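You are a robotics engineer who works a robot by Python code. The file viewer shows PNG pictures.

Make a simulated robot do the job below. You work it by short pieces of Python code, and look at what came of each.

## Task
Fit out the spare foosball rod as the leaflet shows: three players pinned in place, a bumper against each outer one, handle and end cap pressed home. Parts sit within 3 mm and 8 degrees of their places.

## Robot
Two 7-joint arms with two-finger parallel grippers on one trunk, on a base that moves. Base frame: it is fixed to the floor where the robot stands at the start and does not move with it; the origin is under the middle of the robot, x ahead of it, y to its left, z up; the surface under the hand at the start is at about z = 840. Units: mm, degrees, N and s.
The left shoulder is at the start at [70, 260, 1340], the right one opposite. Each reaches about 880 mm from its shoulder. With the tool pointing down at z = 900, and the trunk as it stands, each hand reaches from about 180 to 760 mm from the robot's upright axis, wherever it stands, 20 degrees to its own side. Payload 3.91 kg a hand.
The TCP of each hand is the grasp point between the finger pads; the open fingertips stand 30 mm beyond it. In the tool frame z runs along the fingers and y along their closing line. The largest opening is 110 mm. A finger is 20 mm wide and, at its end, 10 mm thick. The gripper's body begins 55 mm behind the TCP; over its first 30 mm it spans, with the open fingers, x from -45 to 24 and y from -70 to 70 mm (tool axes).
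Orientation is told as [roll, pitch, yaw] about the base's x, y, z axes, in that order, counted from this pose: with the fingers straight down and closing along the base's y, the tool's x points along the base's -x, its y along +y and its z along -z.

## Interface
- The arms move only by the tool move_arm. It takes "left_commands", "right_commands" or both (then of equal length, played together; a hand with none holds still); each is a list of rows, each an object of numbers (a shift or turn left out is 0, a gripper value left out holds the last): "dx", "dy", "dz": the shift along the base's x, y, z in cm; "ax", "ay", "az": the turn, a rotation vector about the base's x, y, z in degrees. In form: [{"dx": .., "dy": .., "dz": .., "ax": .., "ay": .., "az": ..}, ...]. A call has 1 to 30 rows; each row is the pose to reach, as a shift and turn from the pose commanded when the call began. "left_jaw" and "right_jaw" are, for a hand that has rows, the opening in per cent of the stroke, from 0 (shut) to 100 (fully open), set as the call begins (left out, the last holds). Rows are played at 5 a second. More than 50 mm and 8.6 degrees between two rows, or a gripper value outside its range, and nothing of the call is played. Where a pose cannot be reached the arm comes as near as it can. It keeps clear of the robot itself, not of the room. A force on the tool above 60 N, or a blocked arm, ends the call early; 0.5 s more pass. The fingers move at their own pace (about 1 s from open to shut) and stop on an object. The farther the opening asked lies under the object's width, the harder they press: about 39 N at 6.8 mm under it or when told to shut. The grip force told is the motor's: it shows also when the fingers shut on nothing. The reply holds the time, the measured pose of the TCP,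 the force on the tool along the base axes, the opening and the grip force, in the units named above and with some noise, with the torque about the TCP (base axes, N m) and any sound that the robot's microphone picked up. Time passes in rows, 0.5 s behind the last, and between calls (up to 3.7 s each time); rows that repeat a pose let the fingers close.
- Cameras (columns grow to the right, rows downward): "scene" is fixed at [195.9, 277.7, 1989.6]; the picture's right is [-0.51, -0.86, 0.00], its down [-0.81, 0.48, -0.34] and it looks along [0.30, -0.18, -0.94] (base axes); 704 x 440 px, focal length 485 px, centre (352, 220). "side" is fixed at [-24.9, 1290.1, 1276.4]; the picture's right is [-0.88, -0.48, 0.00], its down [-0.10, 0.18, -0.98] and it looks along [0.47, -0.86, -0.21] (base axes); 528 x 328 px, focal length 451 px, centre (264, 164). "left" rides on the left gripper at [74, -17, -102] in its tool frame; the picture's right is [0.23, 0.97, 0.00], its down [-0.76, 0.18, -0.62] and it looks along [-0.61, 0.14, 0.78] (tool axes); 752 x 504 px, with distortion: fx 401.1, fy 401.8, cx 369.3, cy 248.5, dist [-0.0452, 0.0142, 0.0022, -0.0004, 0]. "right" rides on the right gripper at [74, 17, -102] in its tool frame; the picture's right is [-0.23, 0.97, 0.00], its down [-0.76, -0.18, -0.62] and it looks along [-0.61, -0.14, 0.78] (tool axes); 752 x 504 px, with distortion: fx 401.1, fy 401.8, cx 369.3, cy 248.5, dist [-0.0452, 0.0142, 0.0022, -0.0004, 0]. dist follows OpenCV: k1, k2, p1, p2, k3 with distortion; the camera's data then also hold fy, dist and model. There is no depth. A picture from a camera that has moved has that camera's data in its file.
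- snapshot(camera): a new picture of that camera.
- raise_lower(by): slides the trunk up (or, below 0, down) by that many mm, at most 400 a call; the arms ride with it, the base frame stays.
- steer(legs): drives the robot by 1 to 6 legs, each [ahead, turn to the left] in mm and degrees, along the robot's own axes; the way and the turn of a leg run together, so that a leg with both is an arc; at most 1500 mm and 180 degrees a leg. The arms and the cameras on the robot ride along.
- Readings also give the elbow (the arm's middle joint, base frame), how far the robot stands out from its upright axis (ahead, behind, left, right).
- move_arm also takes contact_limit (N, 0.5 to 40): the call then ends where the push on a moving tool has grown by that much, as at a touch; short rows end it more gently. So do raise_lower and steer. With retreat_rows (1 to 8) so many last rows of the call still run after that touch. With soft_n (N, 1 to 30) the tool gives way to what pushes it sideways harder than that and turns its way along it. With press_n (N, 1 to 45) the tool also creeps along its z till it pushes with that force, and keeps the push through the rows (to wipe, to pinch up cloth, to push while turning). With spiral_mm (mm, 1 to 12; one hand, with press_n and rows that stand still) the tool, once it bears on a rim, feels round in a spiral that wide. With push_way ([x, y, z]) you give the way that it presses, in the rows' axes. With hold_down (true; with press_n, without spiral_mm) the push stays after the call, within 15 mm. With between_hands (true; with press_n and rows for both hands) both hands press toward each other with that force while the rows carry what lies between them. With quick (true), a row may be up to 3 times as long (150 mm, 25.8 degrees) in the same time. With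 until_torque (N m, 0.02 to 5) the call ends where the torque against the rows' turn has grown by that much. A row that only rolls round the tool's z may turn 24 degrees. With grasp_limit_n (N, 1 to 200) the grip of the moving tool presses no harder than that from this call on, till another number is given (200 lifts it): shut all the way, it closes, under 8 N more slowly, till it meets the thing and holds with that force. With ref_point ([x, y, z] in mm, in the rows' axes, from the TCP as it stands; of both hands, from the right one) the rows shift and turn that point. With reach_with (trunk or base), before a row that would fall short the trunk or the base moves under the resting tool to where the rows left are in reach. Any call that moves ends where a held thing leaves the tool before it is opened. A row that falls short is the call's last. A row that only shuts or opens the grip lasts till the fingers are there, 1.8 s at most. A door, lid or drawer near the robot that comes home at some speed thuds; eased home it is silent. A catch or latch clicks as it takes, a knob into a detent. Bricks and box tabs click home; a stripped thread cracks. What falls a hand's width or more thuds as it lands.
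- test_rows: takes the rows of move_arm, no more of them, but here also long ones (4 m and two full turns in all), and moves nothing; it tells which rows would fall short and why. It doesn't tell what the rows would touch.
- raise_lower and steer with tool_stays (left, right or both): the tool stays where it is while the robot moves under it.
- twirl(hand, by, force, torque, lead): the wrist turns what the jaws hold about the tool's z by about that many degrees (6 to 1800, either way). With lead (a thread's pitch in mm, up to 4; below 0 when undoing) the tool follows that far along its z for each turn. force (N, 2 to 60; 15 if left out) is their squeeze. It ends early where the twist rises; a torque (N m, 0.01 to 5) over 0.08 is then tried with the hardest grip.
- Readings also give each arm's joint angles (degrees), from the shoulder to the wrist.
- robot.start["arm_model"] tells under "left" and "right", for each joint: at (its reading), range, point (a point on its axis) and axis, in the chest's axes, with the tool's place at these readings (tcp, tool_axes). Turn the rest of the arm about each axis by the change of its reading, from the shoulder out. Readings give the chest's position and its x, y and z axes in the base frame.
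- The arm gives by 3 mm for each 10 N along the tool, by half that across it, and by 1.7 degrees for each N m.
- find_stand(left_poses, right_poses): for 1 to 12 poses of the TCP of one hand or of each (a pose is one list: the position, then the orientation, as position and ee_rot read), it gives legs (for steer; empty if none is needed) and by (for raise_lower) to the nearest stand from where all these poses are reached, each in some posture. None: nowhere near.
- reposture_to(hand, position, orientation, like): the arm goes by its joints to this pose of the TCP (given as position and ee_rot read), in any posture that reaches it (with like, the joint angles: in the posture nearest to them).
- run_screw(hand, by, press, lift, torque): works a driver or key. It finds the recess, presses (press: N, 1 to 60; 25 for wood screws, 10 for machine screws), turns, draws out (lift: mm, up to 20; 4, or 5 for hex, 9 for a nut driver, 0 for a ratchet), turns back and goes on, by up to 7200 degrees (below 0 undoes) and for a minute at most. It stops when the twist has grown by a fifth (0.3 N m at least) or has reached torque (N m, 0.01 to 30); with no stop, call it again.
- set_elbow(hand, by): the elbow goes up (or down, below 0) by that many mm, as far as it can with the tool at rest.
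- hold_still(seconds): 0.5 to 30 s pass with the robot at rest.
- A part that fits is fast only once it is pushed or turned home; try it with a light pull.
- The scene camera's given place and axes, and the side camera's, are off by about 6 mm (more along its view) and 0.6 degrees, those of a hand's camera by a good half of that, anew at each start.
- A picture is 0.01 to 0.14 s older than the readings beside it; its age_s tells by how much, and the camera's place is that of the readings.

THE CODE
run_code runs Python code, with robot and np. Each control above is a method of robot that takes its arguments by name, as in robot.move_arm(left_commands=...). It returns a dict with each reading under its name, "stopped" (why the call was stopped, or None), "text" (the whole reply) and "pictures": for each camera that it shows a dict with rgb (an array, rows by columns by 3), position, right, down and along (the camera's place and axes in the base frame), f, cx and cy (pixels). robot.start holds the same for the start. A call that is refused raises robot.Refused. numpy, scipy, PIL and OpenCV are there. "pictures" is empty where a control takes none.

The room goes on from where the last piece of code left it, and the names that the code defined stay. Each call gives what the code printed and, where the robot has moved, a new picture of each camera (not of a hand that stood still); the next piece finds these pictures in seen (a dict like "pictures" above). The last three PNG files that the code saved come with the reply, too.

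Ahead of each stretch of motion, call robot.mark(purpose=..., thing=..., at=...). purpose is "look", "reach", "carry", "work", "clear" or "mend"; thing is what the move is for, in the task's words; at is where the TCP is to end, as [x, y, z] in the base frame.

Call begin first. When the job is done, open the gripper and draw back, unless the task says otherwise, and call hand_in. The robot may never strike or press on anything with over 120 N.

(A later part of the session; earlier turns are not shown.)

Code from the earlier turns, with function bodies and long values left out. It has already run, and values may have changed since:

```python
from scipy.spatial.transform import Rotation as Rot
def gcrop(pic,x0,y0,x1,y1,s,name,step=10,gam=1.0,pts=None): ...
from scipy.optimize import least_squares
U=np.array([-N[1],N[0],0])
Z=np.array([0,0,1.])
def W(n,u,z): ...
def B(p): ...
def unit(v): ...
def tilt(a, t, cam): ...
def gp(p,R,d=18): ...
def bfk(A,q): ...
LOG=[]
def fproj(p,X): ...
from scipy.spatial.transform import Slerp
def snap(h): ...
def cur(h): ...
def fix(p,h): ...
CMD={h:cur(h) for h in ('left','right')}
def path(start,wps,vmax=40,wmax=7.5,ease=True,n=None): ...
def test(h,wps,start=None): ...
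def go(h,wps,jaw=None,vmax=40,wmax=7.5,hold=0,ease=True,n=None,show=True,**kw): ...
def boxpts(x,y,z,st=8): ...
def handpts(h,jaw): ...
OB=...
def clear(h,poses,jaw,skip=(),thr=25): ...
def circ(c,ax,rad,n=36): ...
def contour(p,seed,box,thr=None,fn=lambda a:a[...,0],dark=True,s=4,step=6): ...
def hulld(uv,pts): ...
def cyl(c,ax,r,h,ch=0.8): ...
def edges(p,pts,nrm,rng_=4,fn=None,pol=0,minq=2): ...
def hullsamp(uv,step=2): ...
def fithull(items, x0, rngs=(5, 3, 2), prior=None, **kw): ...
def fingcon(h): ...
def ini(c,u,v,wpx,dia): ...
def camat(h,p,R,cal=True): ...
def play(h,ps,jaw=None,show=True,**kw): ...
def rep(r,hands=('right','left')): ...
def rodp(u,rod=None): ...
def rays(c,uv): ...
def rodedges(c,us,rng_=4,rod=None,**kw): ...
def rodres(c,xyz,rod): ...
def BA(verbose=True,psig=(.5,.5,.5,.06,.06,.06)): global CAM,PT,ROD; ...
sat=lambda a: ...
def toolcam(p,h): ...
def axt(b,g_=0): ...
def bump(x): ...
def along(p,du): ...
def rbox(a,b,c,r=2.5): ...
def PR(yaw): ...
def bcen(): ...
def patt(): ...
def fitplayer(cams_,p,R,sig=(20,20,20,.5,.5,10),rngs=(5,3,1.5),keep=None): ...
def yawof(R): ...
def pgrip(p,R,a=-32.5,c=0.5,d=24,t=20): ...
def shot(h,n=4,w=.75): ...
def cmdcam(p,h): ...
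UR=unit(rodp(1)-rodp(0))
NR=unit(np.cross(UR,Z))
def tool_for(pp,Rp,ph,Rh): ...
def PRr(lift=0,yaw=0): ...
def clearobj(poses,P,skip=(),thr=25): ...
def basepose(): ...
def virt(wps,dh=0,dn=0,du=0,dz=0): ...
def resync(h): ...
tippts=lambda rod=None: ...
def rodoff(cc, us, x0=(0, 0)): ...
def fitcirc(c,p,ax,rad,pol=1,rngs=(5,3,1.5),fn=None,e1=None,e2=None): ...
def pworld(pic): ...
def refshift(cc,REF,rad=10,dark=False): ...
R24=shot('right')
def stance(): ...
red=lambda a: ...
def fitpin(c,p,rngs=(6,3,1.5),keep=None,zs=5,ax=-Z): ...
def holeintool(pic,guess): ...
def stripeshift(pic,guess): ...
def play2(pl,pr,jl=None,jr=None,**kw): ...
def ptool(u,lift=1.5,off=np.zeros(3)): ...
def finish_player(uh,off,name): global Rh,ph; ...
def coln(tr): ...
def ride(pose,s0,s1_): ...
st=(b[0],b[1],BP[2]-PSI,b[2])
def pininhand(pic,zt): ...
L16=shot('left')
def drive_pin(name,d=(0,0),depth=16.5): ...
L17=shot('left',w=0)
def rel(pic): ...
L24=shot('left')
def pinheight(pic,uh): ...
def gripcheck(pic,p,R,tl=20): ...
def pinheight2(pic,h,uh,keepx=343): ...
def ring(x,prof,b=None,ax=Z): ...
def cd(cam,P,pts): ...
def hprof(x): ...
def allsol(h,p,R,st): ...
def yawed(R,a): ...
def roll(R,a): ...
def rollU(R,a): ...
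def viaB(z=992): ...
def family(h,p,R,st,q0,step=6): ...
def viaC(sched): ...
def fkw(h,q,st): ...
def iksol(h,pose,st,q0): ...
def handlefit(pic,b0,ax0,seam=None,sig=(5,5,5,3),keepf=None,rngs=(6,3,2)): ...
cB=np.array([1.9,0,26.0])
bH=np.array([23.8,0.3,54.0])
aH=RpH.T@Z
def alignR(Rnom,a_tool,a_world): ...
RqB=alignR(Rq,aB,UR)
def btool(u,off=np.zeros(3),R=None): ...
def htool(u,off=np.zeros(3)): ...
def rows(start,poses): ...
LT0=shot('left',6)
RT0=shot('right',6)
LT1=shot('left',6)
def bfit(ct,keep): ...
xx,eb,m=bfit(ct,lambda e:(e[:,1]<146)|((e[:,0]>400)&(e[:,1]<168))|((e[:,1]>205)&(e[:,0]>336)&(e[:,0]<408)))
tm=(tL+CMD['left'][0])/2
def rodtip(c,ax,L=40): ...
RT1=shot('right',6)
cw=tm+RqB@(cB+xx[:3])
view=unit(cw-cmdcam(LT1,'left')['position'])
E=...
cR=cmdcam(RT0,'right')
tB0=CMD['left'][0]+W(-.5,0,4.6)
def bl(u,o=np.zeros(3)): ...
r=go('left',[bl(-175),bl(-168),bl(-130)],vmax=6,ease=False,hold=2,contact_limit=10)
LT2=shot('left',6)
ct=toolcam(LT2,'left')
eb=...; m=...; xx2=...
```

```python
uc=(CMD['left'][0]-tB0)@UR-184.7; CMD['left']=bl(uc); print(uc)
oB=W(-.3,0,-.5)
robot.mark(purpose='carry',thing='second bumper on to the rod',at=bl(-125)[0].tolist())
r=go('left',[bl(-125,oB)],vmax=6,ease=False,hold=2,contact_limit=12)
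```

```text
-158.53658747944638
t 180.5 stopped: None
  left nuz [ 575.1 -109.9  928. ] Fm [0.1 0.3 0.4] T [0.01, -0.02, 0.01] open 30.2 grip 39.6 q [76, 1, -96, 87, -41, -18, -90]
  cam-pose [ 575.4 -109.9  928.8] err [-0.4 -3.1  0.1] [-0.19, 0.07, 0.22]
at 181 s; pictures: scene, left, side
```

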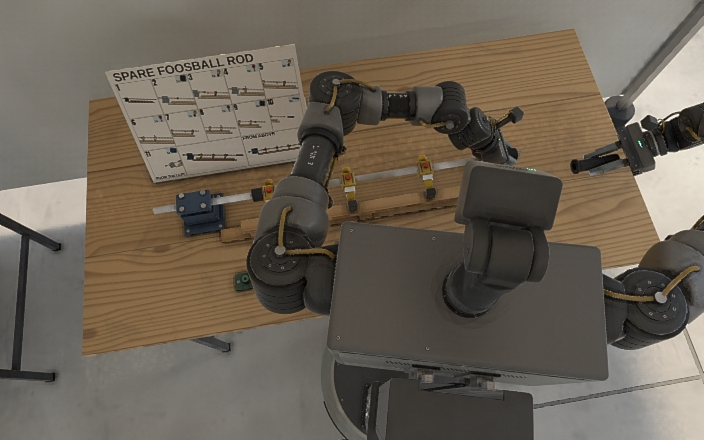

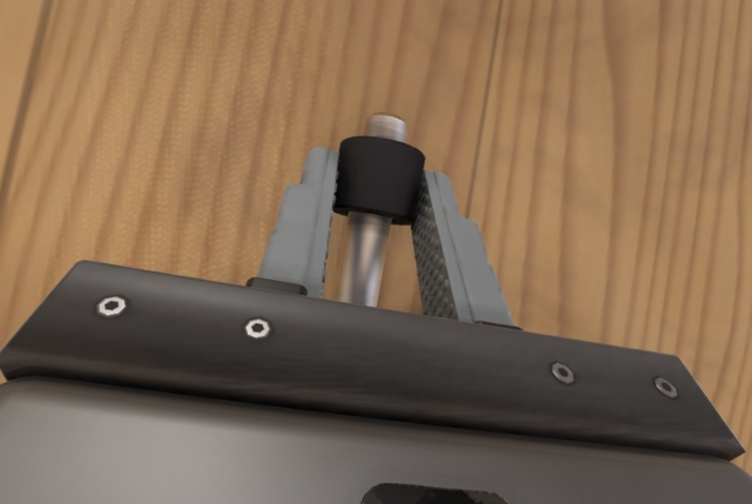

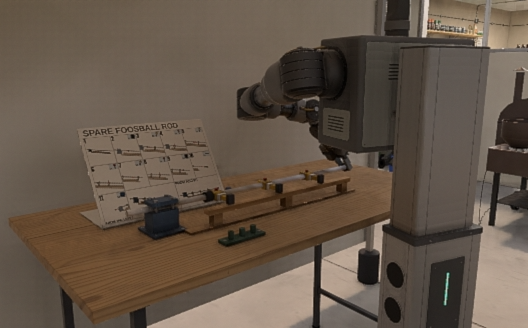

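```python
CMD['left']=(CMD['left'][0]-UR*3.0,CMD['left'][1])
cw=CMD['left'][0]+RqB@(cB+xx[:3]); print('bumper centre',B(cw))
def upB(u,t=8):
    R_=alignR(tilt(-90,t,1),np.array([0,1.,0]),NR if (tilt(-90,t,1)[:,1]@NR)>0 else -NR)
    return cw+UR*(u-cw@U-3.0)-R_[:,2]*23,R_
ub=cw@U
piv=[upB(ub,t_) for t_ in (32,24,16,8)]
test('left',piv+[upB(0),upB(59)])
clear('left',piv,42,thr=40); clear('left',[upB(u_) for u_ in np.linspace(ub,58.3,12)],30,thr=40)
fp=handpts('left',30)['finger']; p_,R_=upB(58.3); Q=np.array([B(q) for q in fp@R_.T+p_]); print('finger lead at chest height',Q[Q[:,2]<931,1].max(),'bumper front',58.3+12.5)
```

```text
bumper centre [ 575.7 -128.5  908.6]
every row is in reach
near: {('finger', 'rod'): (11.2, 3), ('body', 'rod'): (33.9, 0)} of 4
near: {('finger', 'rod'): (5.2, 0), ('finger', 'rail'): (27.8, 5), ('finger', 'P3'): (1.4, 11)} of 12
finger lead at chest height 68.48697876638938 bumper front 70.8
at 181 s; pictures: scene, side
```

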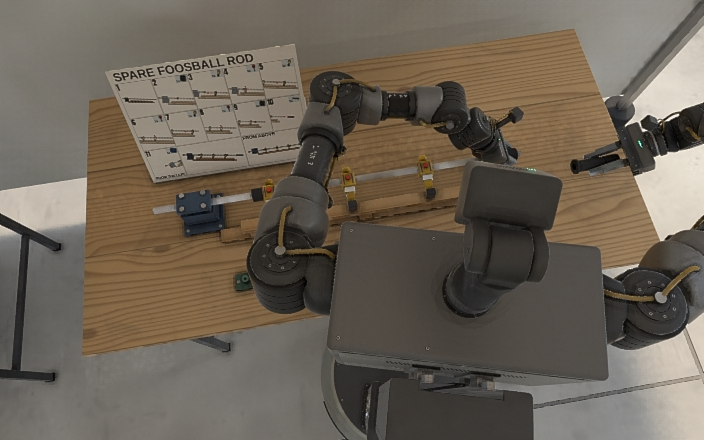

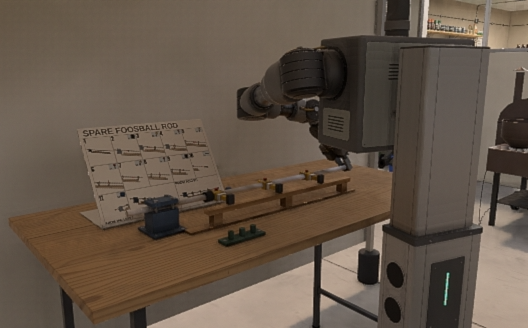

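```python
def upB(u,t=6):
    R_=alignR(tilt(-90,t,1),np.array([0,1.,0]),NR if (tilt(-90,t,1)[:,1]@NR)>0 else -NR)
    return cw+UR*(u-cw@U-4.5)-R_[:,2]*23,R_
ps=[CMD['left']]*2+path(CMD['left'],[upB(ub,28),upB(ub)],wmax=7.5)
tx=robot.test_rows(left_commands=rows(CMD['left'],ps))['text']; print(tx,len(ps))
if 'every row' in tx:
    robot.mark(purpose='reach',thing='second bumper, upright grip so the fingers clear the player',at=upB(ub)[0].tolist())
    r=play('left',ps,jaw=44)
    LT3=shot('left'); ct=toolcam(LT3,'left'); Ru=CMD['left'][1]; a2=Ru.T@UR; c2=Ru.T@(cw-CMD['left'][0])
    x3,E,m=fithull([(ct,lambda x:cyl(c2+x-a2*12.5,a2,15.75,25,.7),lambda e:np.abs(e[:,0]-376)>26)],[0,0,0],rngs=(6,3,2),pol=1); print(c2,x3,B(Ru@x3),m)
    gcrop(LT3,280,100,480,300,4,'a.png',gam=.7,pts=E[0])
```

```text
left hand would fall short: row 8 (row 8: joint 2 at its end (1 is at the shoulder); short by 2.0 mm and 4.0 degrees; no clear posture reaches the last pose from here; it does with the base 100.0 mm ahead and 0.0 to the left and the trunk moved by -150.0; it does with the tool turned by [-14.0, -6.0, 1.0] degrees about the base axes; with reach_with the robot looks for a place from which the rows are in reach) 8
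at 181 s; pictures: scene, side
```

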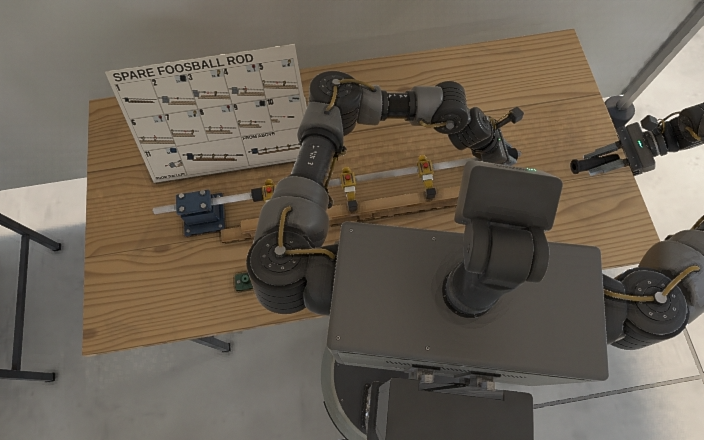

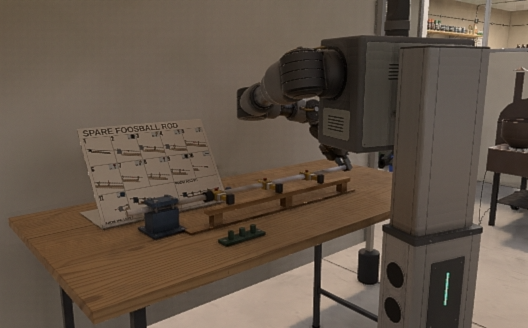

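```python
def upB(u,t=13):
    R_=alignR(tilt(-90,t,1),np.array([0,1.,0]),NR if (tilt(-90,t,1)[:,1]@NR)>0 else -NR)
    return cw+UR*(u-cw@U-5.5)-R_[:,2]*23,R_
ps=[CMD['left']]*2+path(CMD['left'],[upB(ub,30),upB(ub)],wmax=7.5)
tx=robot.test_rows(left_commands=rows(CMD['left'],ps))['text']; print(tx,len(ps))
if 'every row' in tx:
    robot.mark(purpose='reach',thing='second bumper, upright grip so the fingers clear the player',at=upB(ub)[0].tolist())
    r=play('left',ps,jaw=44)
    LT3=shot('left'); ct=toolcam(LT3,'left'); Ru=CMD['left'][1]; a2=Ru.T@UR; c2=Ru.T@(cw-CMD['left'][0])
    x3,E,m=fithull([(ct,lambda x:cyl(c2+x-a2*12.5,a2,15.75,25,.7),lambda e:np.abs(e[:,0]-376)>26)],[0,0,0],rngs=(6,3,2),pol=1); print(c2,x3,B(Ru@x3),m)
    gcrop(LT3,280,100,480,300,4,'a.png',gam=.7,pts=E[0])
```

```text
every row is in reach 7
t 182.8 stopped: None
  left nuz [ 575.2 -127.5  931.6] F [-0.6  0.3  0.3] T [0.01, 0.01, 0.03] open 43.9 grip 0.1 q [86, -21, -100, 57, -68, 1, -86]
  cam-pose [ 575.3 -126.9  931.7] err [-0.4  1.9  0.7] [0.12, 0.33, -0.22]
[-5.4  0.  21.8] [-0.6 -1.2  0.8] [ 1.2  0.4 -0.9] 0.08043480486325194
at 183 s; pictures: scene, left, side, a.png
```

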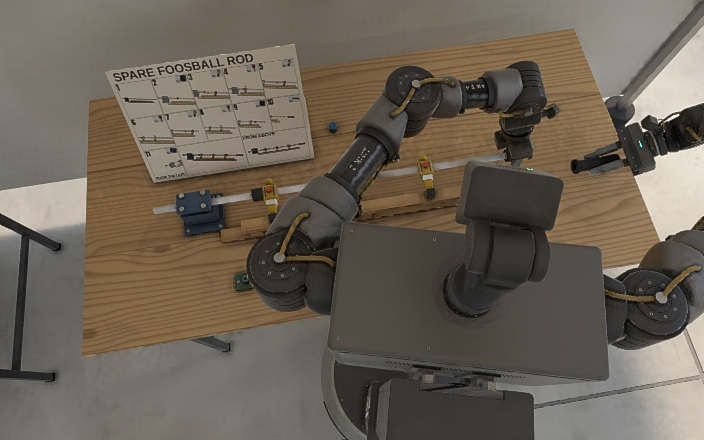

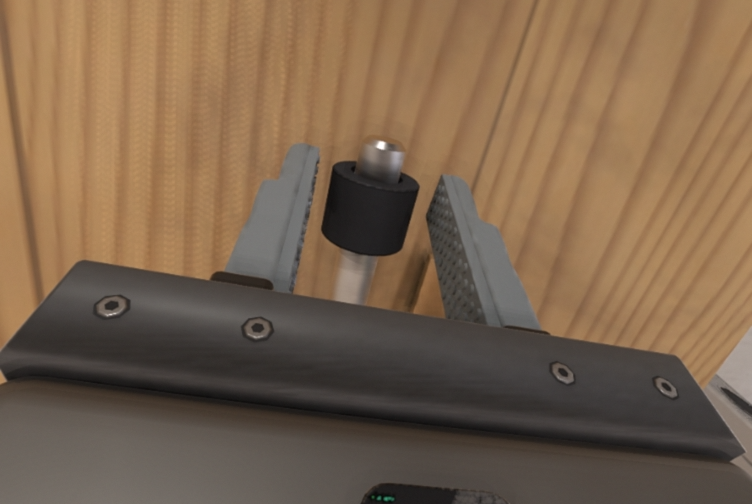

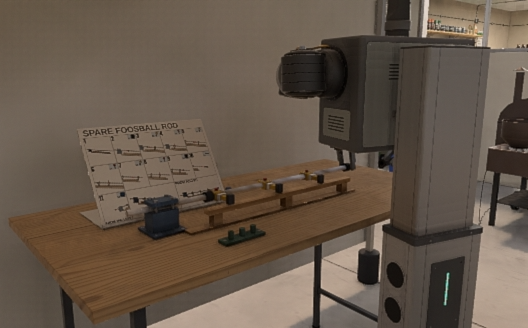

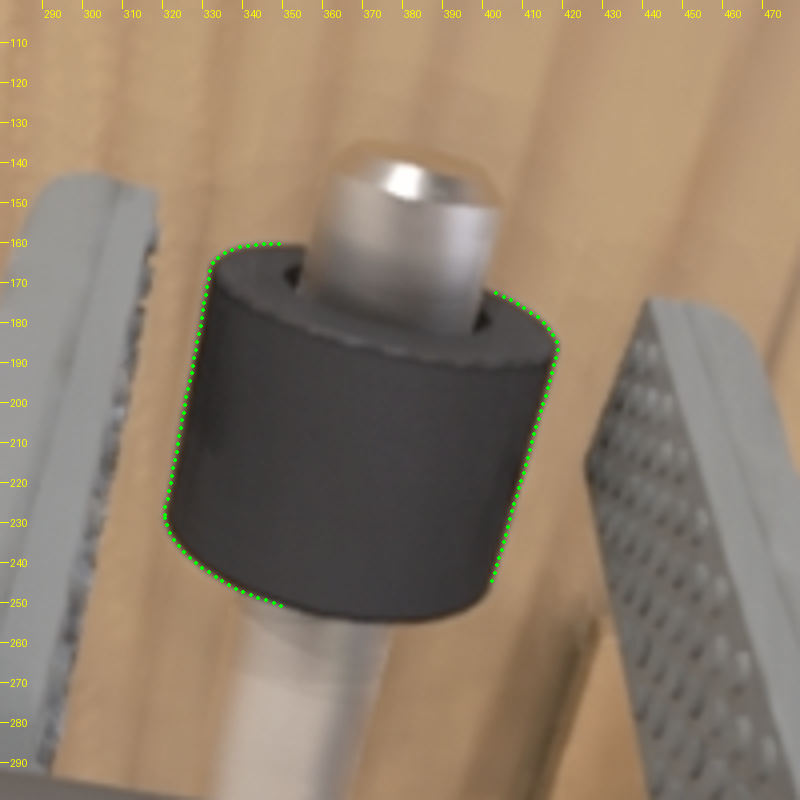

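```python
oU=W(1.0,0,0)
def ubp(u): p_,R_=upB(u); return p_+oU,R_
r=play('left',[ubp(ub)]*2,jaw=0)
Fm=B(np.array(r['left_ft_force']))
if np.abs(Fm).max()<7:
    robot.mark(purpose='carry',thing='second bumper along the rod, against the third player',at=ubp(58.3)[0].tolist())
    r=go('left',[ubp(46)],vmax=22)
    if not r['stopped']:
        r=go('left',[ubp(64)],vmax=2.5,ease=False,contact_limit=6)
    LT4=shot('left'); gcrop(LT4,280,130,480,330,4,'a.png',gam=.7)
```

```text
t 183.8 stopped: None
  left nuz [ 575.6 -127.8  931.8] F [-1.2 -0.8  0.3] T [-0.02, 0.06, 0.03] open 29.9 grip 39.4 q [86, -21, -100, 57, -67, 1, -86]
  cam-pose [ 575.8 -127.2  931.4] err [-0.9  1.6  0.4] [0.04, 0.21, -0.22]
t 186.0 stopped: None
  left nuz [577.1  45.3 932. ] F [-1.6 -1.7  1.8] T [-0.03, 0.01, 0.04] open 29.9 grip 38.9 q [84, 7, -97, 102, -71, -11, -72]
  cam-pose [577.1  46.  931.8] err [-0.1  0.3  1. ] [0.05, 0.13, -0.11]
t 188.1 stopped: stopped in row 8 (left hand): the force on the tool changed by as much as was asked; the commanded pose now lies on the row's line, as far along as the tool got
  left nuz [575.8  58.5 932.4] F [-0.5 -3.9  0.1] T [-0.04, 0.02, -0.02] open 29.9 grip 38.6 q [86, 9, -100, 105, -68, -11, -70]
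  text ["stopped in row 8 (left hand): the force on the tool changed by as much as was asked; the commanded pose now lies on the row's line, as far along as the tool got"]
  cam-pose [576.9  59.4 930.8] err [-0.4 -4.3  0. ] [-0.24, 0.14, 0.07]
at 189 s; pictures: scene, left, side, a.png
```

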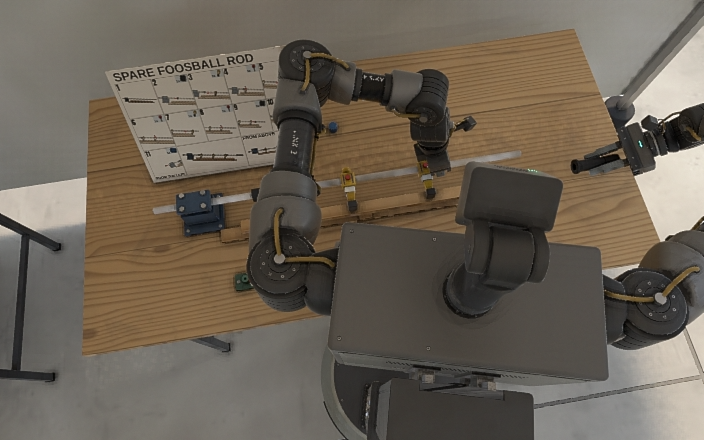

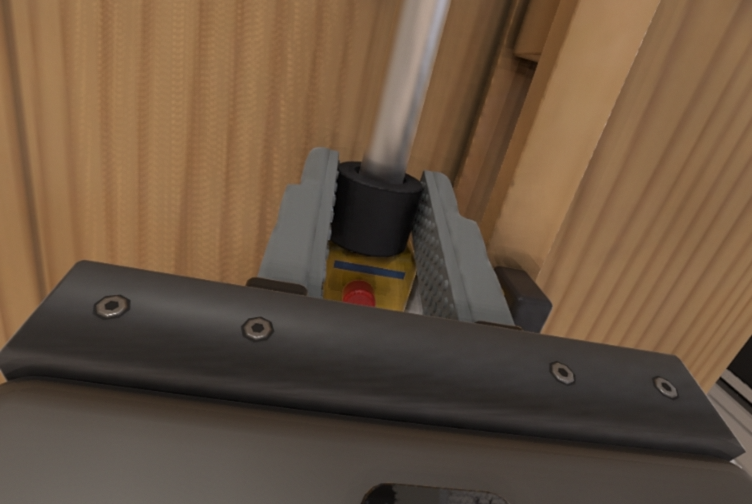

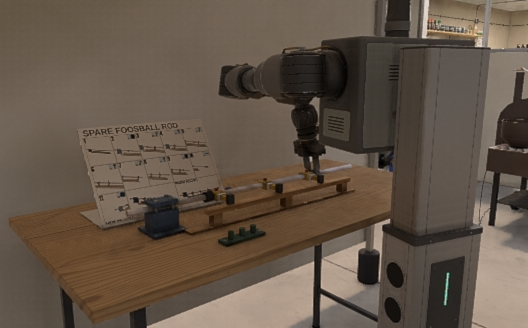

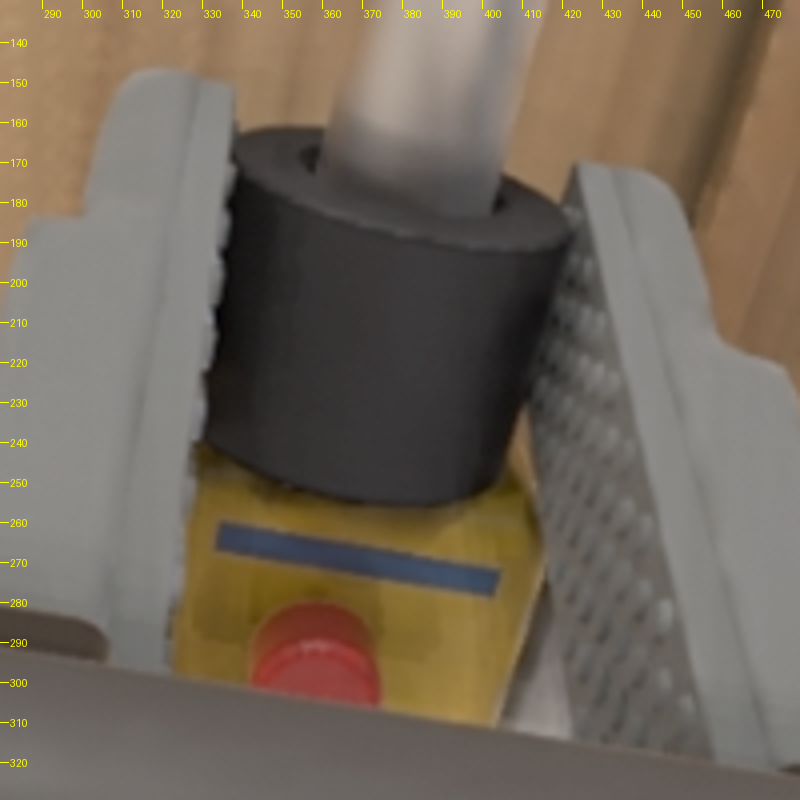

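```python
resync('left'); st=(st[0],st[1],st[2],1261.)
OB['B2']=((561,593),(46,71),(892,924)); OB.pop('b1',None); OB.pop('handle',None)
CP=W(765,289,840.3)
for a_,t_ in ((10,40),(25,40),(40,40),(25,30),(25,50)):
    Rc_=tilt(a_,t_,1); gc=gp(CP+Z*13.5,Rc_,24); Rpl=tilt(-90,90-t_,-1)
    print(a_,t_,allsol('left',*gc,st)[:2],allsol('left',*gp(W(577,770,908),Rpl,24),st)[:2])
    clear('left',[gc],44,thr=45,skip=('cap',))
    test('left',[(CMD['left'][0]+Z*50,CMD['left'][1]),(gc[0]+Z*60,Rc_),gc,(gc[0]+W(-40,0,90),Rc_),(W(600,400,1020),Slerp([0,1],Rot.from_matrix([Rc_,Rpl]))(.35).as_matrix()),(W(577,680,1010),Slerp([0,1],Rot.from_matrix([Rc_,Rpl]))(.8).as_matrix()),gp(W(577,780,940),Rpl,24),gp(W(577,770,908),Rpl,24),gp(W(577,735,908),Rpl,24)])
uv=fproj(L24,CP+Z*8); gcrop(L24,int(uv[0]-40),int(uv[1]-40),int(uv[0]+40),int(uv[1]+40),8,'a.png',gam=.7)
```

```text
10 40 [([25, 30, -47, 109, 12, -92, -120], 23), ([21, 22, -25, 108, -42, -93, -87], 22)] [([-44, 95, -24, 57, 3, 83, 33], 22), ([81, 79, -144, 41, -59, 90, -21], 3)]
near: {('finger', 'table'): (3.8, 0), ('finger', 'leaflet'): (27.1, 0), ('body', 'P2'): (27.3, 0), ('body', 'leaflet'): (13.9, 0), ('cam', 'leaflet'): (32.6, 0), ('wrist', 'P2'): (19.7, 0)} of 1
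left hand would fall short: row 6, 8 (row 6: joint 3, 4 at its end (1 is at the shoulder); short by 28.0 mm and 6.0 degrees; another posture of the arm reaches the last pose; with reach_with the robot looks for a place from which the rows are in reach)
25 40 [([36, 30, -62, 104, 23, -102, -108], 13), ([26, 21, -33, 104, -31, -103, -80], 12)] [([-44, 95, -24, 57, 3, 83, 33], 22), ([81, 79, -144, 41, -59, 90, -21], 3)]
near: {('finger', 'table'): (3.8, 0), ('finger', 'leaflet'): (35.1, 0), ('body', 'rod'): (42.0, 0), ('body', 'P2'): (13.7, 0), ('body', 'leaflet'): (29.0, 0), ('cam', 'leaflet'): (41.8, 0), ('wrist', 'P2'): (28.7, 0)} of 1
left hand would fall short: row 6, 8 (row 6: joint 3, 4 at its end (1 is at the shoulder); short by 16.0 mm and 3.0 degrees; another posture of the arm reaches the last pose; with reach_with the robot looks for a place from which the rows are in reach)
40 40 [([90, 7, -133, 90, -79, -25, 57], 5), ([31, 20, -42, 98, -15, -111, -77], 4)] [([-44, 95, -24, 57, 3, 83, 33], 22), ([81, 79, -144, 41, -59, 90, -21], 3)]
near: {('finger', 'table'): (3.8, 0), ('finger', 'leaflet'): (41.4, 0), ('body', 'rod'): (43.4, 0), ('body', 'P2'): (13.6, 0), ('wrist', 'P2'): (44.1, 0)} of 1
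left hand would fall short: row 9 (row 9: joint 5 at its end (1 is at the shoulder); short by 59.0 mm and 11.0 degrees; another posture of the arm reaches the last pose; with reach_with the robot looks for a place from which the rows are in reach)
25 30 [([89, 21, -122, 98, -73, -31, 31], 11), ([27, 22, -39, 103, 16, -104, -120], 11)] [([39, 84, -102, 43, -2, 98, 30], 17), ([12, 83, -74, 41, 20, 99, 50], 16)]
near: {('finger', 'table'): (4.6, 0), ('finger', 'leaflet'): (33.1, 0), ('body', 'P2'): (33.2, 0), ('body', 'leaflet'): (19.3, 0), ('cam', 'leaflet'): (21.3, 0)} of 1
left hand would fall short: row 8 (row 8: joint 5 at its end (1 is at the shoulder); short by 95.0 mm and 18.0 degrees; another posture of the arm reaches the last pose; with reach_with the robot looks for a place from which the rows are in reach)
25 50 [([41, 32, -72, 105, 0, -102, -79], 13), ([34, 28, -53, 103, -33, -103, -62], 12)] [([-27, 102, -46, 68, 8, 69, 36], 39), ([-23, 96, -27, 62, -48, 66, -3], 36)]
near: {('finger', 'table'): (3.3, 0), ('finger', 'leaflet'): (36.7, 0), ('body', 'table'): (31.1, 0), ('body', 'rod'): (30.7, 0), ('body', 'P2'): (2.8, 0), ('body', 'leaflet'): (37.2, 0), ('wrist', 'rod'): (25.9, 0), ('wrist', 'P2'): (3.8, 0)} of 1
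left hand would fall short: row 6, 7, 8 (row 6: joint 3, 4 at its end (1 is at the shoulder); short by 42.0 mm and 10.0 degrees; another posture of the arm reaches the last pose; with reach_with the robot looks for a place from which the rows are in reach)
at 189 s; pictures: scene, side, a.png
```

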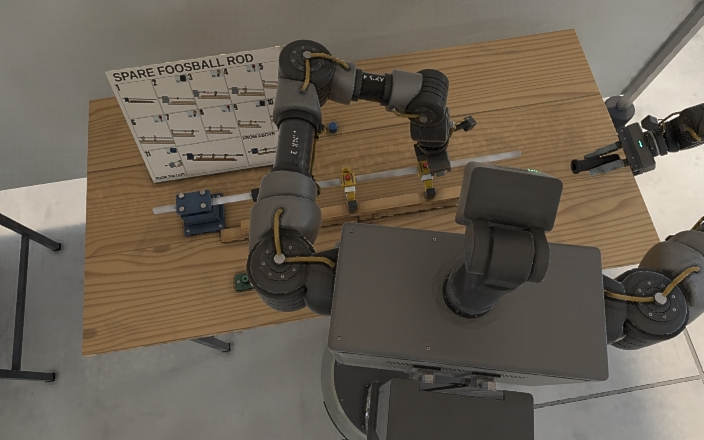

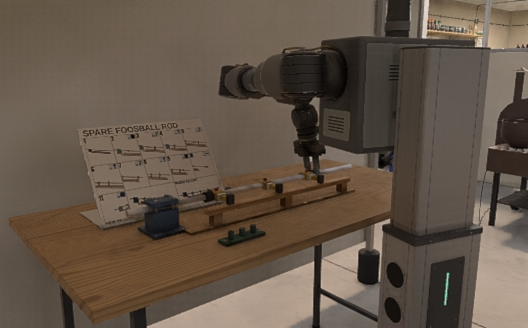

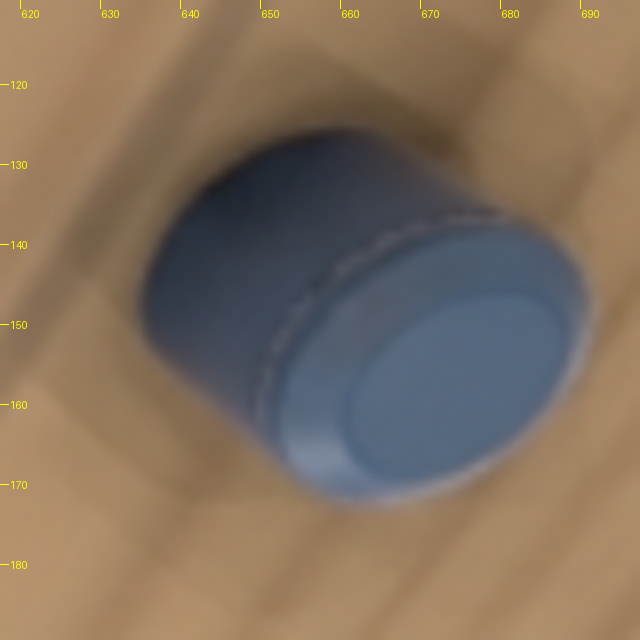

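```python
def capm(b,ax,x): return np.r_[circ(b,ax,x[0],48),circ(b+ax*x[1],ax,x[0],48),circ(b+ax*x[2],ax,x[3],48)]
blue=lambda a:a[...,0]-a[...,2]
its=[]
for pic,h in ((L24,'left'),(R24,'right'),(L16,'left'),(L17,'left')):
    cq=cmdcam(pic,h) if 'cmd' in pic else fix(pic,h); uv=fproj(cq,CP+Z*8)
    xk,E,m=fithull([(cq,lambda x:capm(W(x[0],x[1],840.3),Z,[x[2],x[3]-2.5,x[3],x[2]-2.5]),None)],[765,289,10.5,17],rngs=(8,5,3,2),pol=1,fn=blue); print(np.round(uv),xk,m,len(E[0]))
def ok_(h,wps):
    st_=CMD[h]; ps=[]
    for w in wps: ps+=path(ps[-1] if ps else st_,[w],vmax=140,wmax=45,ease=False,n=max(1,int(np.ceil(np.degrees(Rot.from_matrix(w[1]@(ps[-1] if ps else st_)[1].T).magnitude())/60))))
    return robot.test_rows(**{h+'_commands':rows(st_,ps)})['text'][:130].replace('left hand would fall short','')
for a_,t_,ra in ((25,40,0),(25,40,-25),(35,40,0),(35,40,-25),(35,45,-15)):
    Rc_=tilt(a_,t_,1); gc=gp(CP+Z*13.5,Rc_,24); Rpl=rollU(tilt(-90,90-t_,-1),ra); SLc=Slerp([0,1],Rot.from_matrix([Rc_,Rpl]))
    print(a_,t_,ra,allsol('left',*gp(W(577,770,908),Rpl,24),st)[:2])
    for vi in (((700,330,960,.15),(650,480,990,.45),(615,650,995,.75)),((690,320,960,.3),(650,480,990,.6),(615,650,995,.85)),((690,320,960,.05),(650,480,990,.25),(615,650,995,.55))):
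        wp=[(gc[0]+Z*40,Rc_)]+[(W(*v[:3]),SLc(v[3]).as_matrix()) for v in vi]+[gp(W(577,780,945),Rpl,24),gp(W(577,770,908),Rpl,24),gp(W(577,735,908),Rpl,24)]
        print('  ',ok_('left',[(CMD['left'][0]+Z*50,CMD['left'][1]),(gc[0]+Z*60,Rc_),gc]+wp),end=' | '); clear('left',path(gc,wp)[2:-3],20,thr=30,skip=('cap',))
```

```text
[660. 149.] [764.  290.1  11.3  23. ] 0.1039687937063718 79
[212.  17.] [764.9 290.   11.4  22.8] 0.08941801102699287 67
[665. 152.] [763.2 289.7  11.3  22.8] 0.10639556514348669 79
[694. 169.] [762.9 287.9  11.3  22.6] 0.09963489463692099 88
25 40 0 [([-44, 95, -24, 57, 3, 83, 33], 22), ([81, 79, -144, 41, -59, 90, -21], 3)]
   : row 9 (row 9: joint 5 at its end (1 is at the shoulder); short by 68.0 mm and 15.0 degrees; another po | near: {('finger', 'leaflet'): (15.3, 0), ('finger', 'P1'): (29.9, 7), ('finger', 'clamp'): (24.2, 10)} of 16
   : row 9 (row 9: joint 5 at its end (1 is at the shoulder); short by 77.0 mm and 9.0 degrees; another pos | near: {('finger', 'leaflet'): (27.9, 2), ('finger', 'clamp'): (25.4, 12)} of 19
   : row 9 (row 9: joint 5 at its end (1 is at the shoulder); short by 56.0 mm and 20.0 degrees; another po | near: {('finger', 'leaflet'): (22.0, 0), ('finger', 'clamp'): (23.7, 10)} of 17
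25 40 -25 [([-34, 84, -42, 48, 68, 73, 66], 16), ([79, 99, -132, 65, -8, 73, 6], 15)]
   every row is in reach | near: {('finger', 'leaflet'): (16.4, 0), ('finger', 'clamp'): (21.6, 11)} of 16
   every row is in reach | near: {('finger', 'leaflet'): (28.5, 1), ('finger', 'clamp'): (21.8, 14)} of 18
   every row is in reach | near: {('finger', 'leaflet'): (21.5, 0), ('finger', 'clamp'): (21.0, 11)} of 17
35 40 0 [([-44, 95, -24, 57, 3, 83, 33], 22), ([81, 79, -144, 41, -59, 90, -21], 3)]
   : row 10 (row 10: joint 5 at its end (1 is at the shoulder); short by 67.0 mm and 15.0 degrees; another  | near: {('finger', 'leaflet'): (16.3, 0), ('finger', 'clamp'): (24.6, 10)} of 16
   : row 10 (row 10: joint 5 at its end (1 is at the shoulder); short by 75.0 mm and 9.0 degrees; another p | near: {('finger', 'leaflet'): (28.9, 1), ('finger', 'clamp'): (25.8, 14)} of 18
   : row 10 (row 10: joint 5 at its end (1 is at the shoulder); short by 54.0 mm and 19.0 degrees; another  | near: {('finger', 'leaflet'): (23.3, 0), ('finger', 'clamp'): (23.8, 11)} of 17
35 40 -25 [([-34, 84, -42, 48, 68, 73, 66], 16), ([79, 99, -132, 65, -8, 73, 6], 15)]
   every row is in reach | near: {('finger', 'leaflet'): (16.6, 0), ('finger', 'clamp'): (21.7, 11)} of 16
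   every row is in reach | near: {('finger', 'leaflet'): (28.2, 1), ('finger', 'clamp'): (22.3, 14)} of 18
   every row is in reach | near: {('finger', 'leaflet'): (23.9, 0), ('finger', 'clamp'): (22.2, 10)} of 16
35 45 -15 [([19, 98, -87, 68, 14, 68, 29], 47), ([52, 97, -102, 67, -26, 68, 2], 45)]
   every row is in reach | near: {('finger', 'leaflet'): (16.1, 0), ('finger', 'clamp'): (22.3, 11)} of 16
   every row is in reach | near: {('body', 'P2'): (28.5, 1), ('finger', 'leaflet'): (27.5, 1), ('finger', 'clamp'): (23.0, 14)} of 18
   every row is in reach | near: {('finger', 'leaflet'): (22.4, 0), ('body', 'P2'): (27.9, 0), ('finger', 'clamp'): (22.1, 11)} of 17
at 189 s; pictures: scene, side
```

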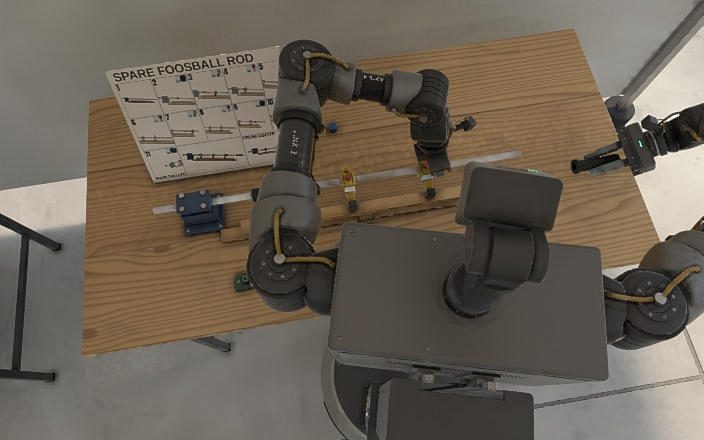

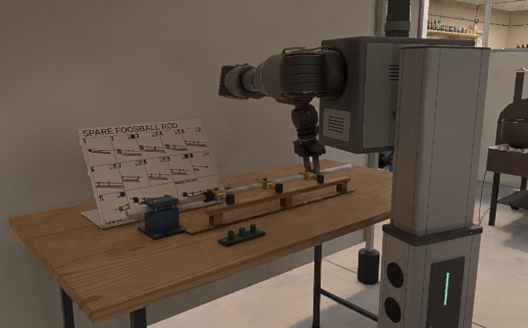

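```python
for Lp,Rp_ in ((LT0,RT0),(LT1,RT1)):
    cq=cmdcam(Lp,'left'); tR,RR=Rp_['cmd']; mo=tR+RR@bH
    x4,E,m=fithull([(cq,lambda x:np.r_[circ(mo+NR*x[0]+Z*x[1],UR,x[2],64),circ(mo+NR*x[0]+Z*x[1]-UR*5,UR,x[2],64)],lambda e:(e[:,1]>6))],[0,0,17.35],rngs=(8,4,2),pol=1); print(B(mo),x4,m,len(E[0]))
CP=W(764,289.6,840.3); OB['cap']=((752,776),(278,301),(839,864))
RcP=tilt(33,40,1); gc=gp(CP+Z*14.5,RcP,22); preC=(gc[0]-RcP[:,2]*20+Z*40,RcP)
tl0,Rl0=CMD['left']; SLc=Slerp([0,1],Rot.from_matrix([Rl0,RcP]))
pl=path(CMD['left'],[(tl0+W(0,3,48),Rl0),(W(640,140,1000),SLc(.45).as_matrix()),(W(712,245,965),SLc(.9).as_matrix()),preC],vmax=35); pl+=[pl[-1]]
pr=path(CMD['right'],[htool(-215,W(-14,0,3)),htool(-170)],vmax=14); pr=[CMD['right']]*3+pr; pr+=[pr[-1]]*(len(pl)-len(pr))
print(len(pl),len(pr)); clear('left',pl,46,thr=35); clear('right',pr,28,thr=50)
print(robot.test_rows(left_commands=rows(CMD['left'],pl),right_commands=rows(CMD['right'],pr))['text'])
cq=camat('left',*preC); print(fproj(cq,CP),fproj(cq,CP+Z*23))
```

```text
[ 516.8 -268.  1068.5] [-1.3 -5.9 18. ] 0.09445168095635381 61
[ 515.6 -268.7  917.5] [-0.4 -4.9 17.9] 0.06568372318559312 58
20 20
near: {('finger', 'rod'): (16.6, 0), ('finger', 'P3'): (6.1, 0), ('finger', 'B2'): (6.6, 0), ('body', 'P2'): (31.0, 19), ('finger', 'leaflet'): (34.8, 18)} of 20
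near: {('finger', 'rod'): (46.0, 11)} of 20
every row is in reach
[358.3 189.9] [364.2 182.2]
at 189 s; pictures: scene, side
```

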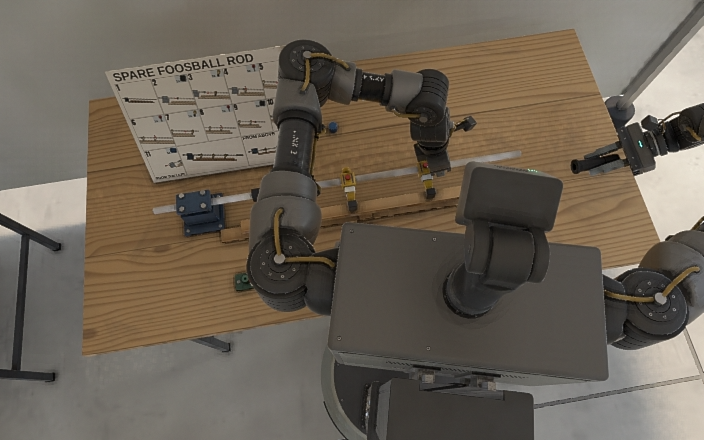

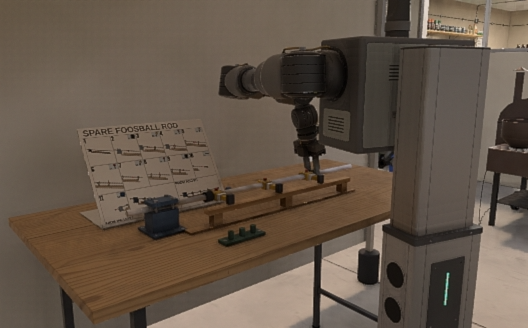

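```python
robot.mark(purpose='clear',thing='second bumper',at=(tl0+Z*48).tolist())
r=play('left',[CMD['left']],jaw=46,show=False)
robot.mark(purpose='carry',thing='handle to the rod tip; left hand toward the end cap',at=htool(-170)[0].tolist())
r=play2(pl,pr)
RH4=shot('right',6); LC1=shot('left',6)
b,ax,e,m=handlefit(RH4,bH,aH,sig=(5,5,5,.3),keepf=lambda e:e[:,1]<152); print(b,ax*100,m)
gcrop(RH4,290,0,430,160,6,'a.png',pts=e,gam=.8)
```

```text
t 193.9 stopped: None
  right nuz [ 574.7 -228.7  915.2] F [ 1.5  0.3 -0.8] T [0.0, -0.01, 0.04] open 28.1 grip 38.5 q [80, 44, -112, 70, -39, 60, -156]
  left nuz [741.  273.7 926.6] F [-0.7  0.5 -0.3] T [-0.02, -0.01, 0.02] open 46.1 grip 0.0 q [101, 5, -139, 104, -74, -22, 59]
[23.2  0.4 53.8] [-50.   -0.  -86.6] 0.08762883460394733
at 194 s; pictures: scene, right, left, side, a.png
```

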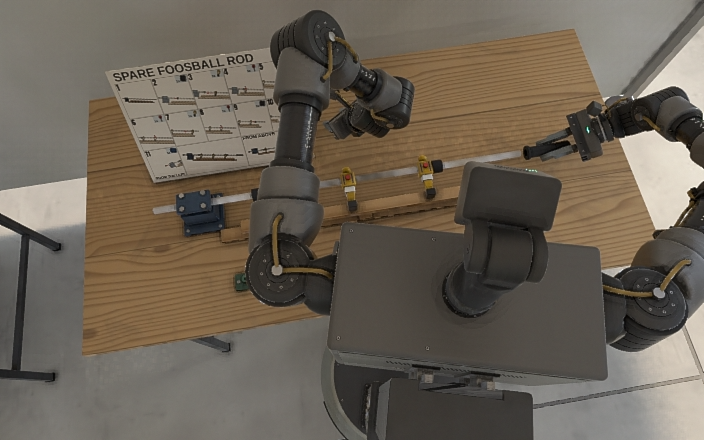

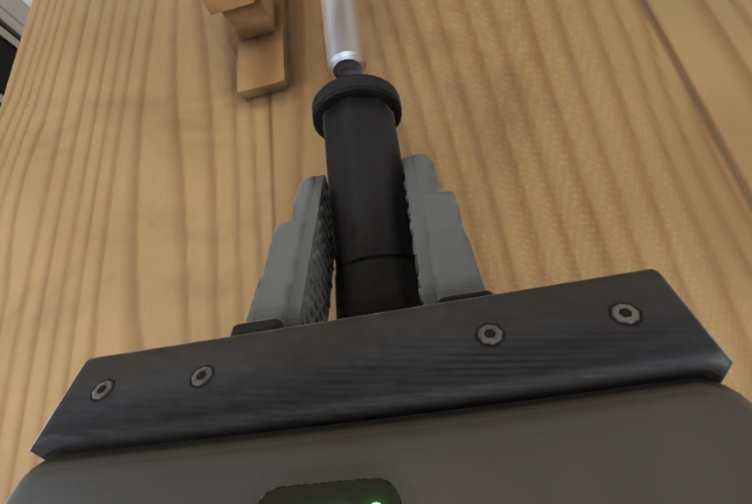

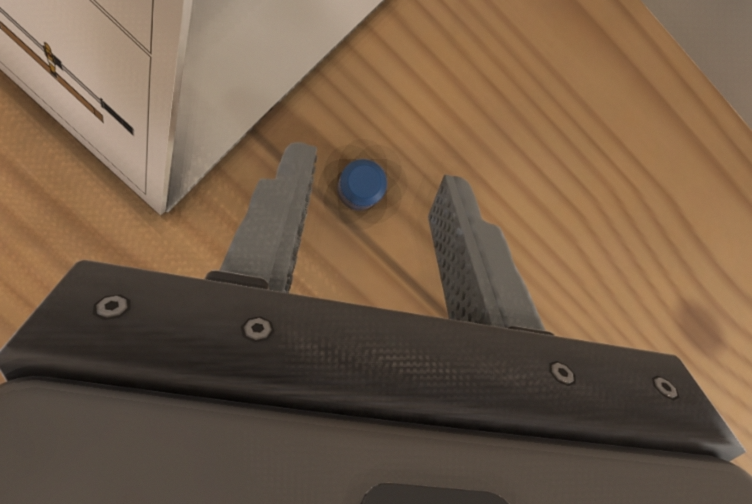

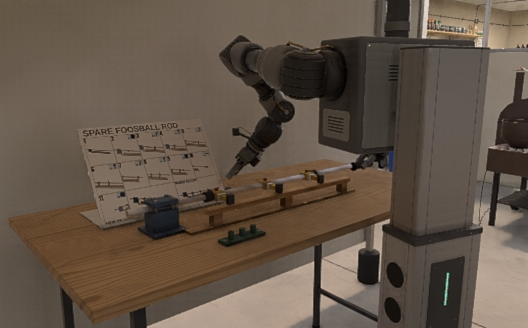

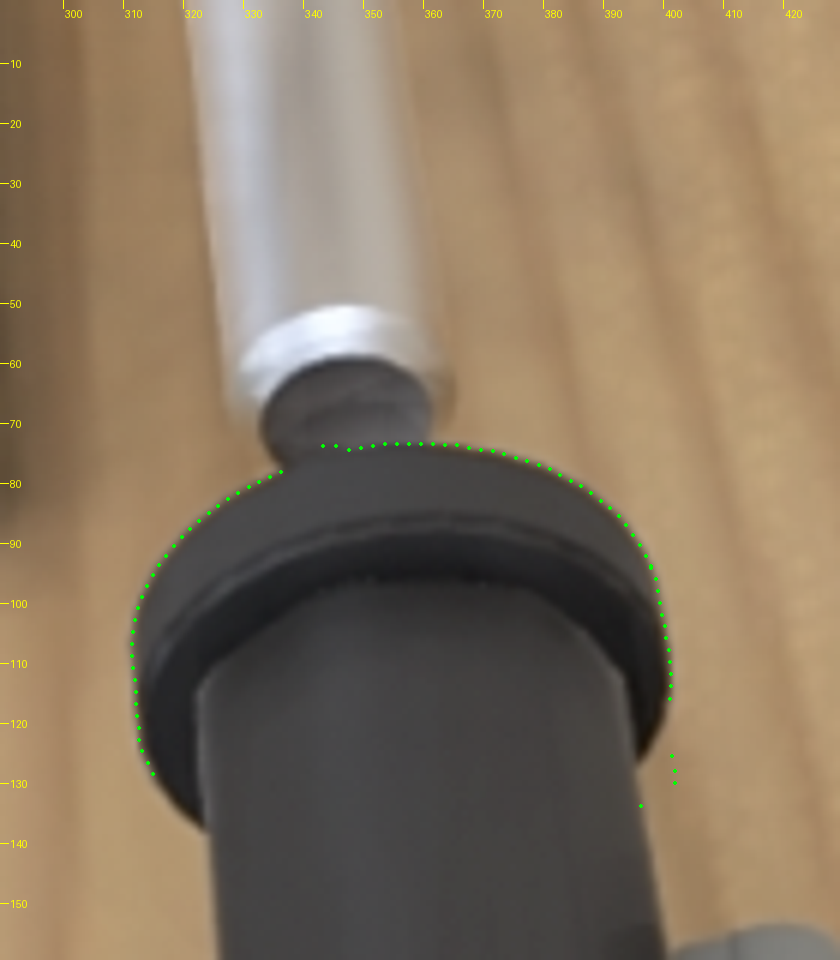

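```python
ct=toolcam(RH4,'right'); tR,RR=CMD['right']; print(B(tR),B(RH4['meas'][0]))
tip0=RR.T@(rodp(-151.3)-tR); aR=RR.T@UR
print('pred px',fproj(ct,tip0))
for rr in (7.9,8.0):
    fn=lambda x:np.r_[circ(tip0+x,aR,rr-2,48),circ(tip0+x+aR*2,aR,rr,48),circ(tip0+x+aR*60,aR,rr,48)]
    xt,E,m=fithull([(ct,fn,lambda e:(e[:,1]>2)&(e[:,1]<66))],[0,0,0],rngs=(5,3,1.5),pol=0,prior=lambda x:[x@aR/.3]); print('by width',B(RR@xt),m)
face=np.array([[333,70],[336,63.5],[342,59.8],[348.5,58.7],[355,60],[360,63.5],[361.6,68]])
s=least_squares(lambda x:np.r_[cd(ct,circ(tip0+x[:3],aR,x[3],90),face),x[:3]@aR/.1],[0,0,.5,5.9]); print('by face, u fixed',B(RR@s.x[:3]),s.x[3],np.abs(s.fun).max())
print('mouth rel. cmd',B(RR@(b-bH)))
gcrop(RH4,315,35,385,95,14,'a.png',pts=np.r_[E[0],fproj(ct,circ(tip0+s.x[:3],aR,s.x[3],40))],gam=.6)
```

```text
[ 576.5 -228.7  914.8] [ 574.5 -227.4  915. ]
pred px [350.6  70.6]
by width [-1.1 -0.   2.5] 0.10047358792411387
by width [-1.3  0.   1.2] 0.11060471616482914
by face, u fixed [-1.2  0.   0.6] 5.9713923997411 0.2021053486420303
mouth rel. cmd [ 0.1 -0.5 -0.5]
at 194 s; pictures: a.png
```

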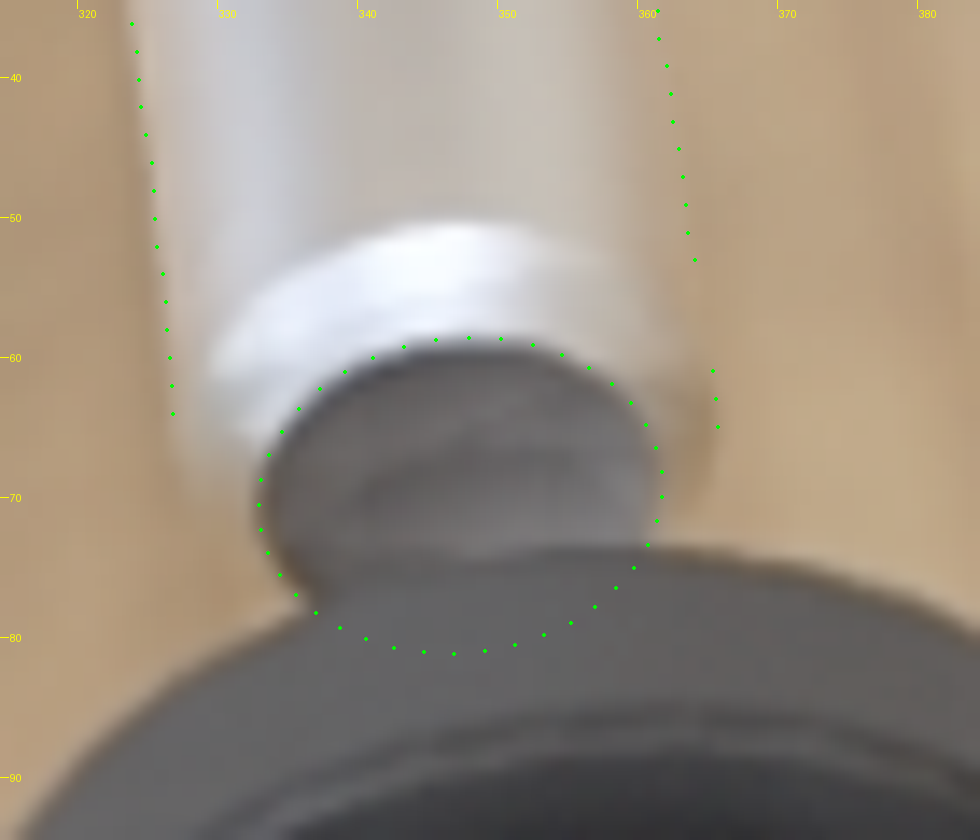

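```python
offH=W(-1.3,0,1.3)
cq=cmdcam(LC1,'left')
xk,E,m=fithull([(cq,lambda x:capm(W(x[0],x[1],840.3),Z,[x[2],20.3,22.8,x[2]-2.5]),None)],[764,289.6,11.3],rngs=(8,5,3,2),pol=1,fn=blue); print(xk,m)
CP=W(xk[0],xk[1],840.3); gc=gp(CP+Z*15,RcP,22)
pl=path(CMD['left'],[(gc[0]+Z*15-RcP[:,2]*5,RcP),gc],vmax=14); pl+=[pl[-1]]
pr=path(CMD['right'],[htool(-163,offH),htool(-156,offH)],vmax=4); print(len(pl),len(pr)); clear('left',pl,46,thr=30)
robot.mark(purpose='reach',thing='end cap (left hand); handle up to the rod tip',at=gc[0].tolist())
r=play2(pl,pr)
LC2=shot('left',6); RH5=shot('right',6)
ct=toolcam(LC2,'left'); aC=RcP.T@Z; bC=RcP.T@(CP-gc[0])
xk,E,m=fithull([(ct,lambda x:capm(bC+x[:3],aC,[x[3],20.3,22.8,x[3]-2.5]),None)],[0,0,0,11.3],rngs=(8,5,3,2),pol=1,fn=blue,prior=lambda x:[x[:3]@aC*3]); print(bC,xk,m)
gcrop(LC2,300,130,450,260,6,'a.png',pts=E[0],gam=.8); gcrop(RH5,290,0,430,160,6,'b.png',gam=.8)
```

```text
[764.4 290.   11.4] 0.08003030818342438
6 5
near: {('finger', 'cap'): (6.6, 3), ('body', 'P2'): (12.0, 3), ('finger', 'table'): (3.7, 4)} of 6
t 195.4 stopped: None
  right nuz [ 574.5 -215.   914.9] F [ 0.2  0.5 -0.8] T [-0.01, -0.03, -0.01] open 28.1 grip 39.2 q [79, 45, -112, 72, -36, 58, -153]
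  left nuz [751.9 280.7 871.4] F [-0.1 -0.3 -0.7] T [-0.04, -0.01, -0.01] open 46.1 grip 0.1 q [93, 6, -139, 95, -72, -27, 54]
[-9.6 -0.  33.5] [-0.7  0.1 -0.6 11.3] 0.1080246553450479
at 195 s; pictures: scene, right, left, side, a.png, b.png
```

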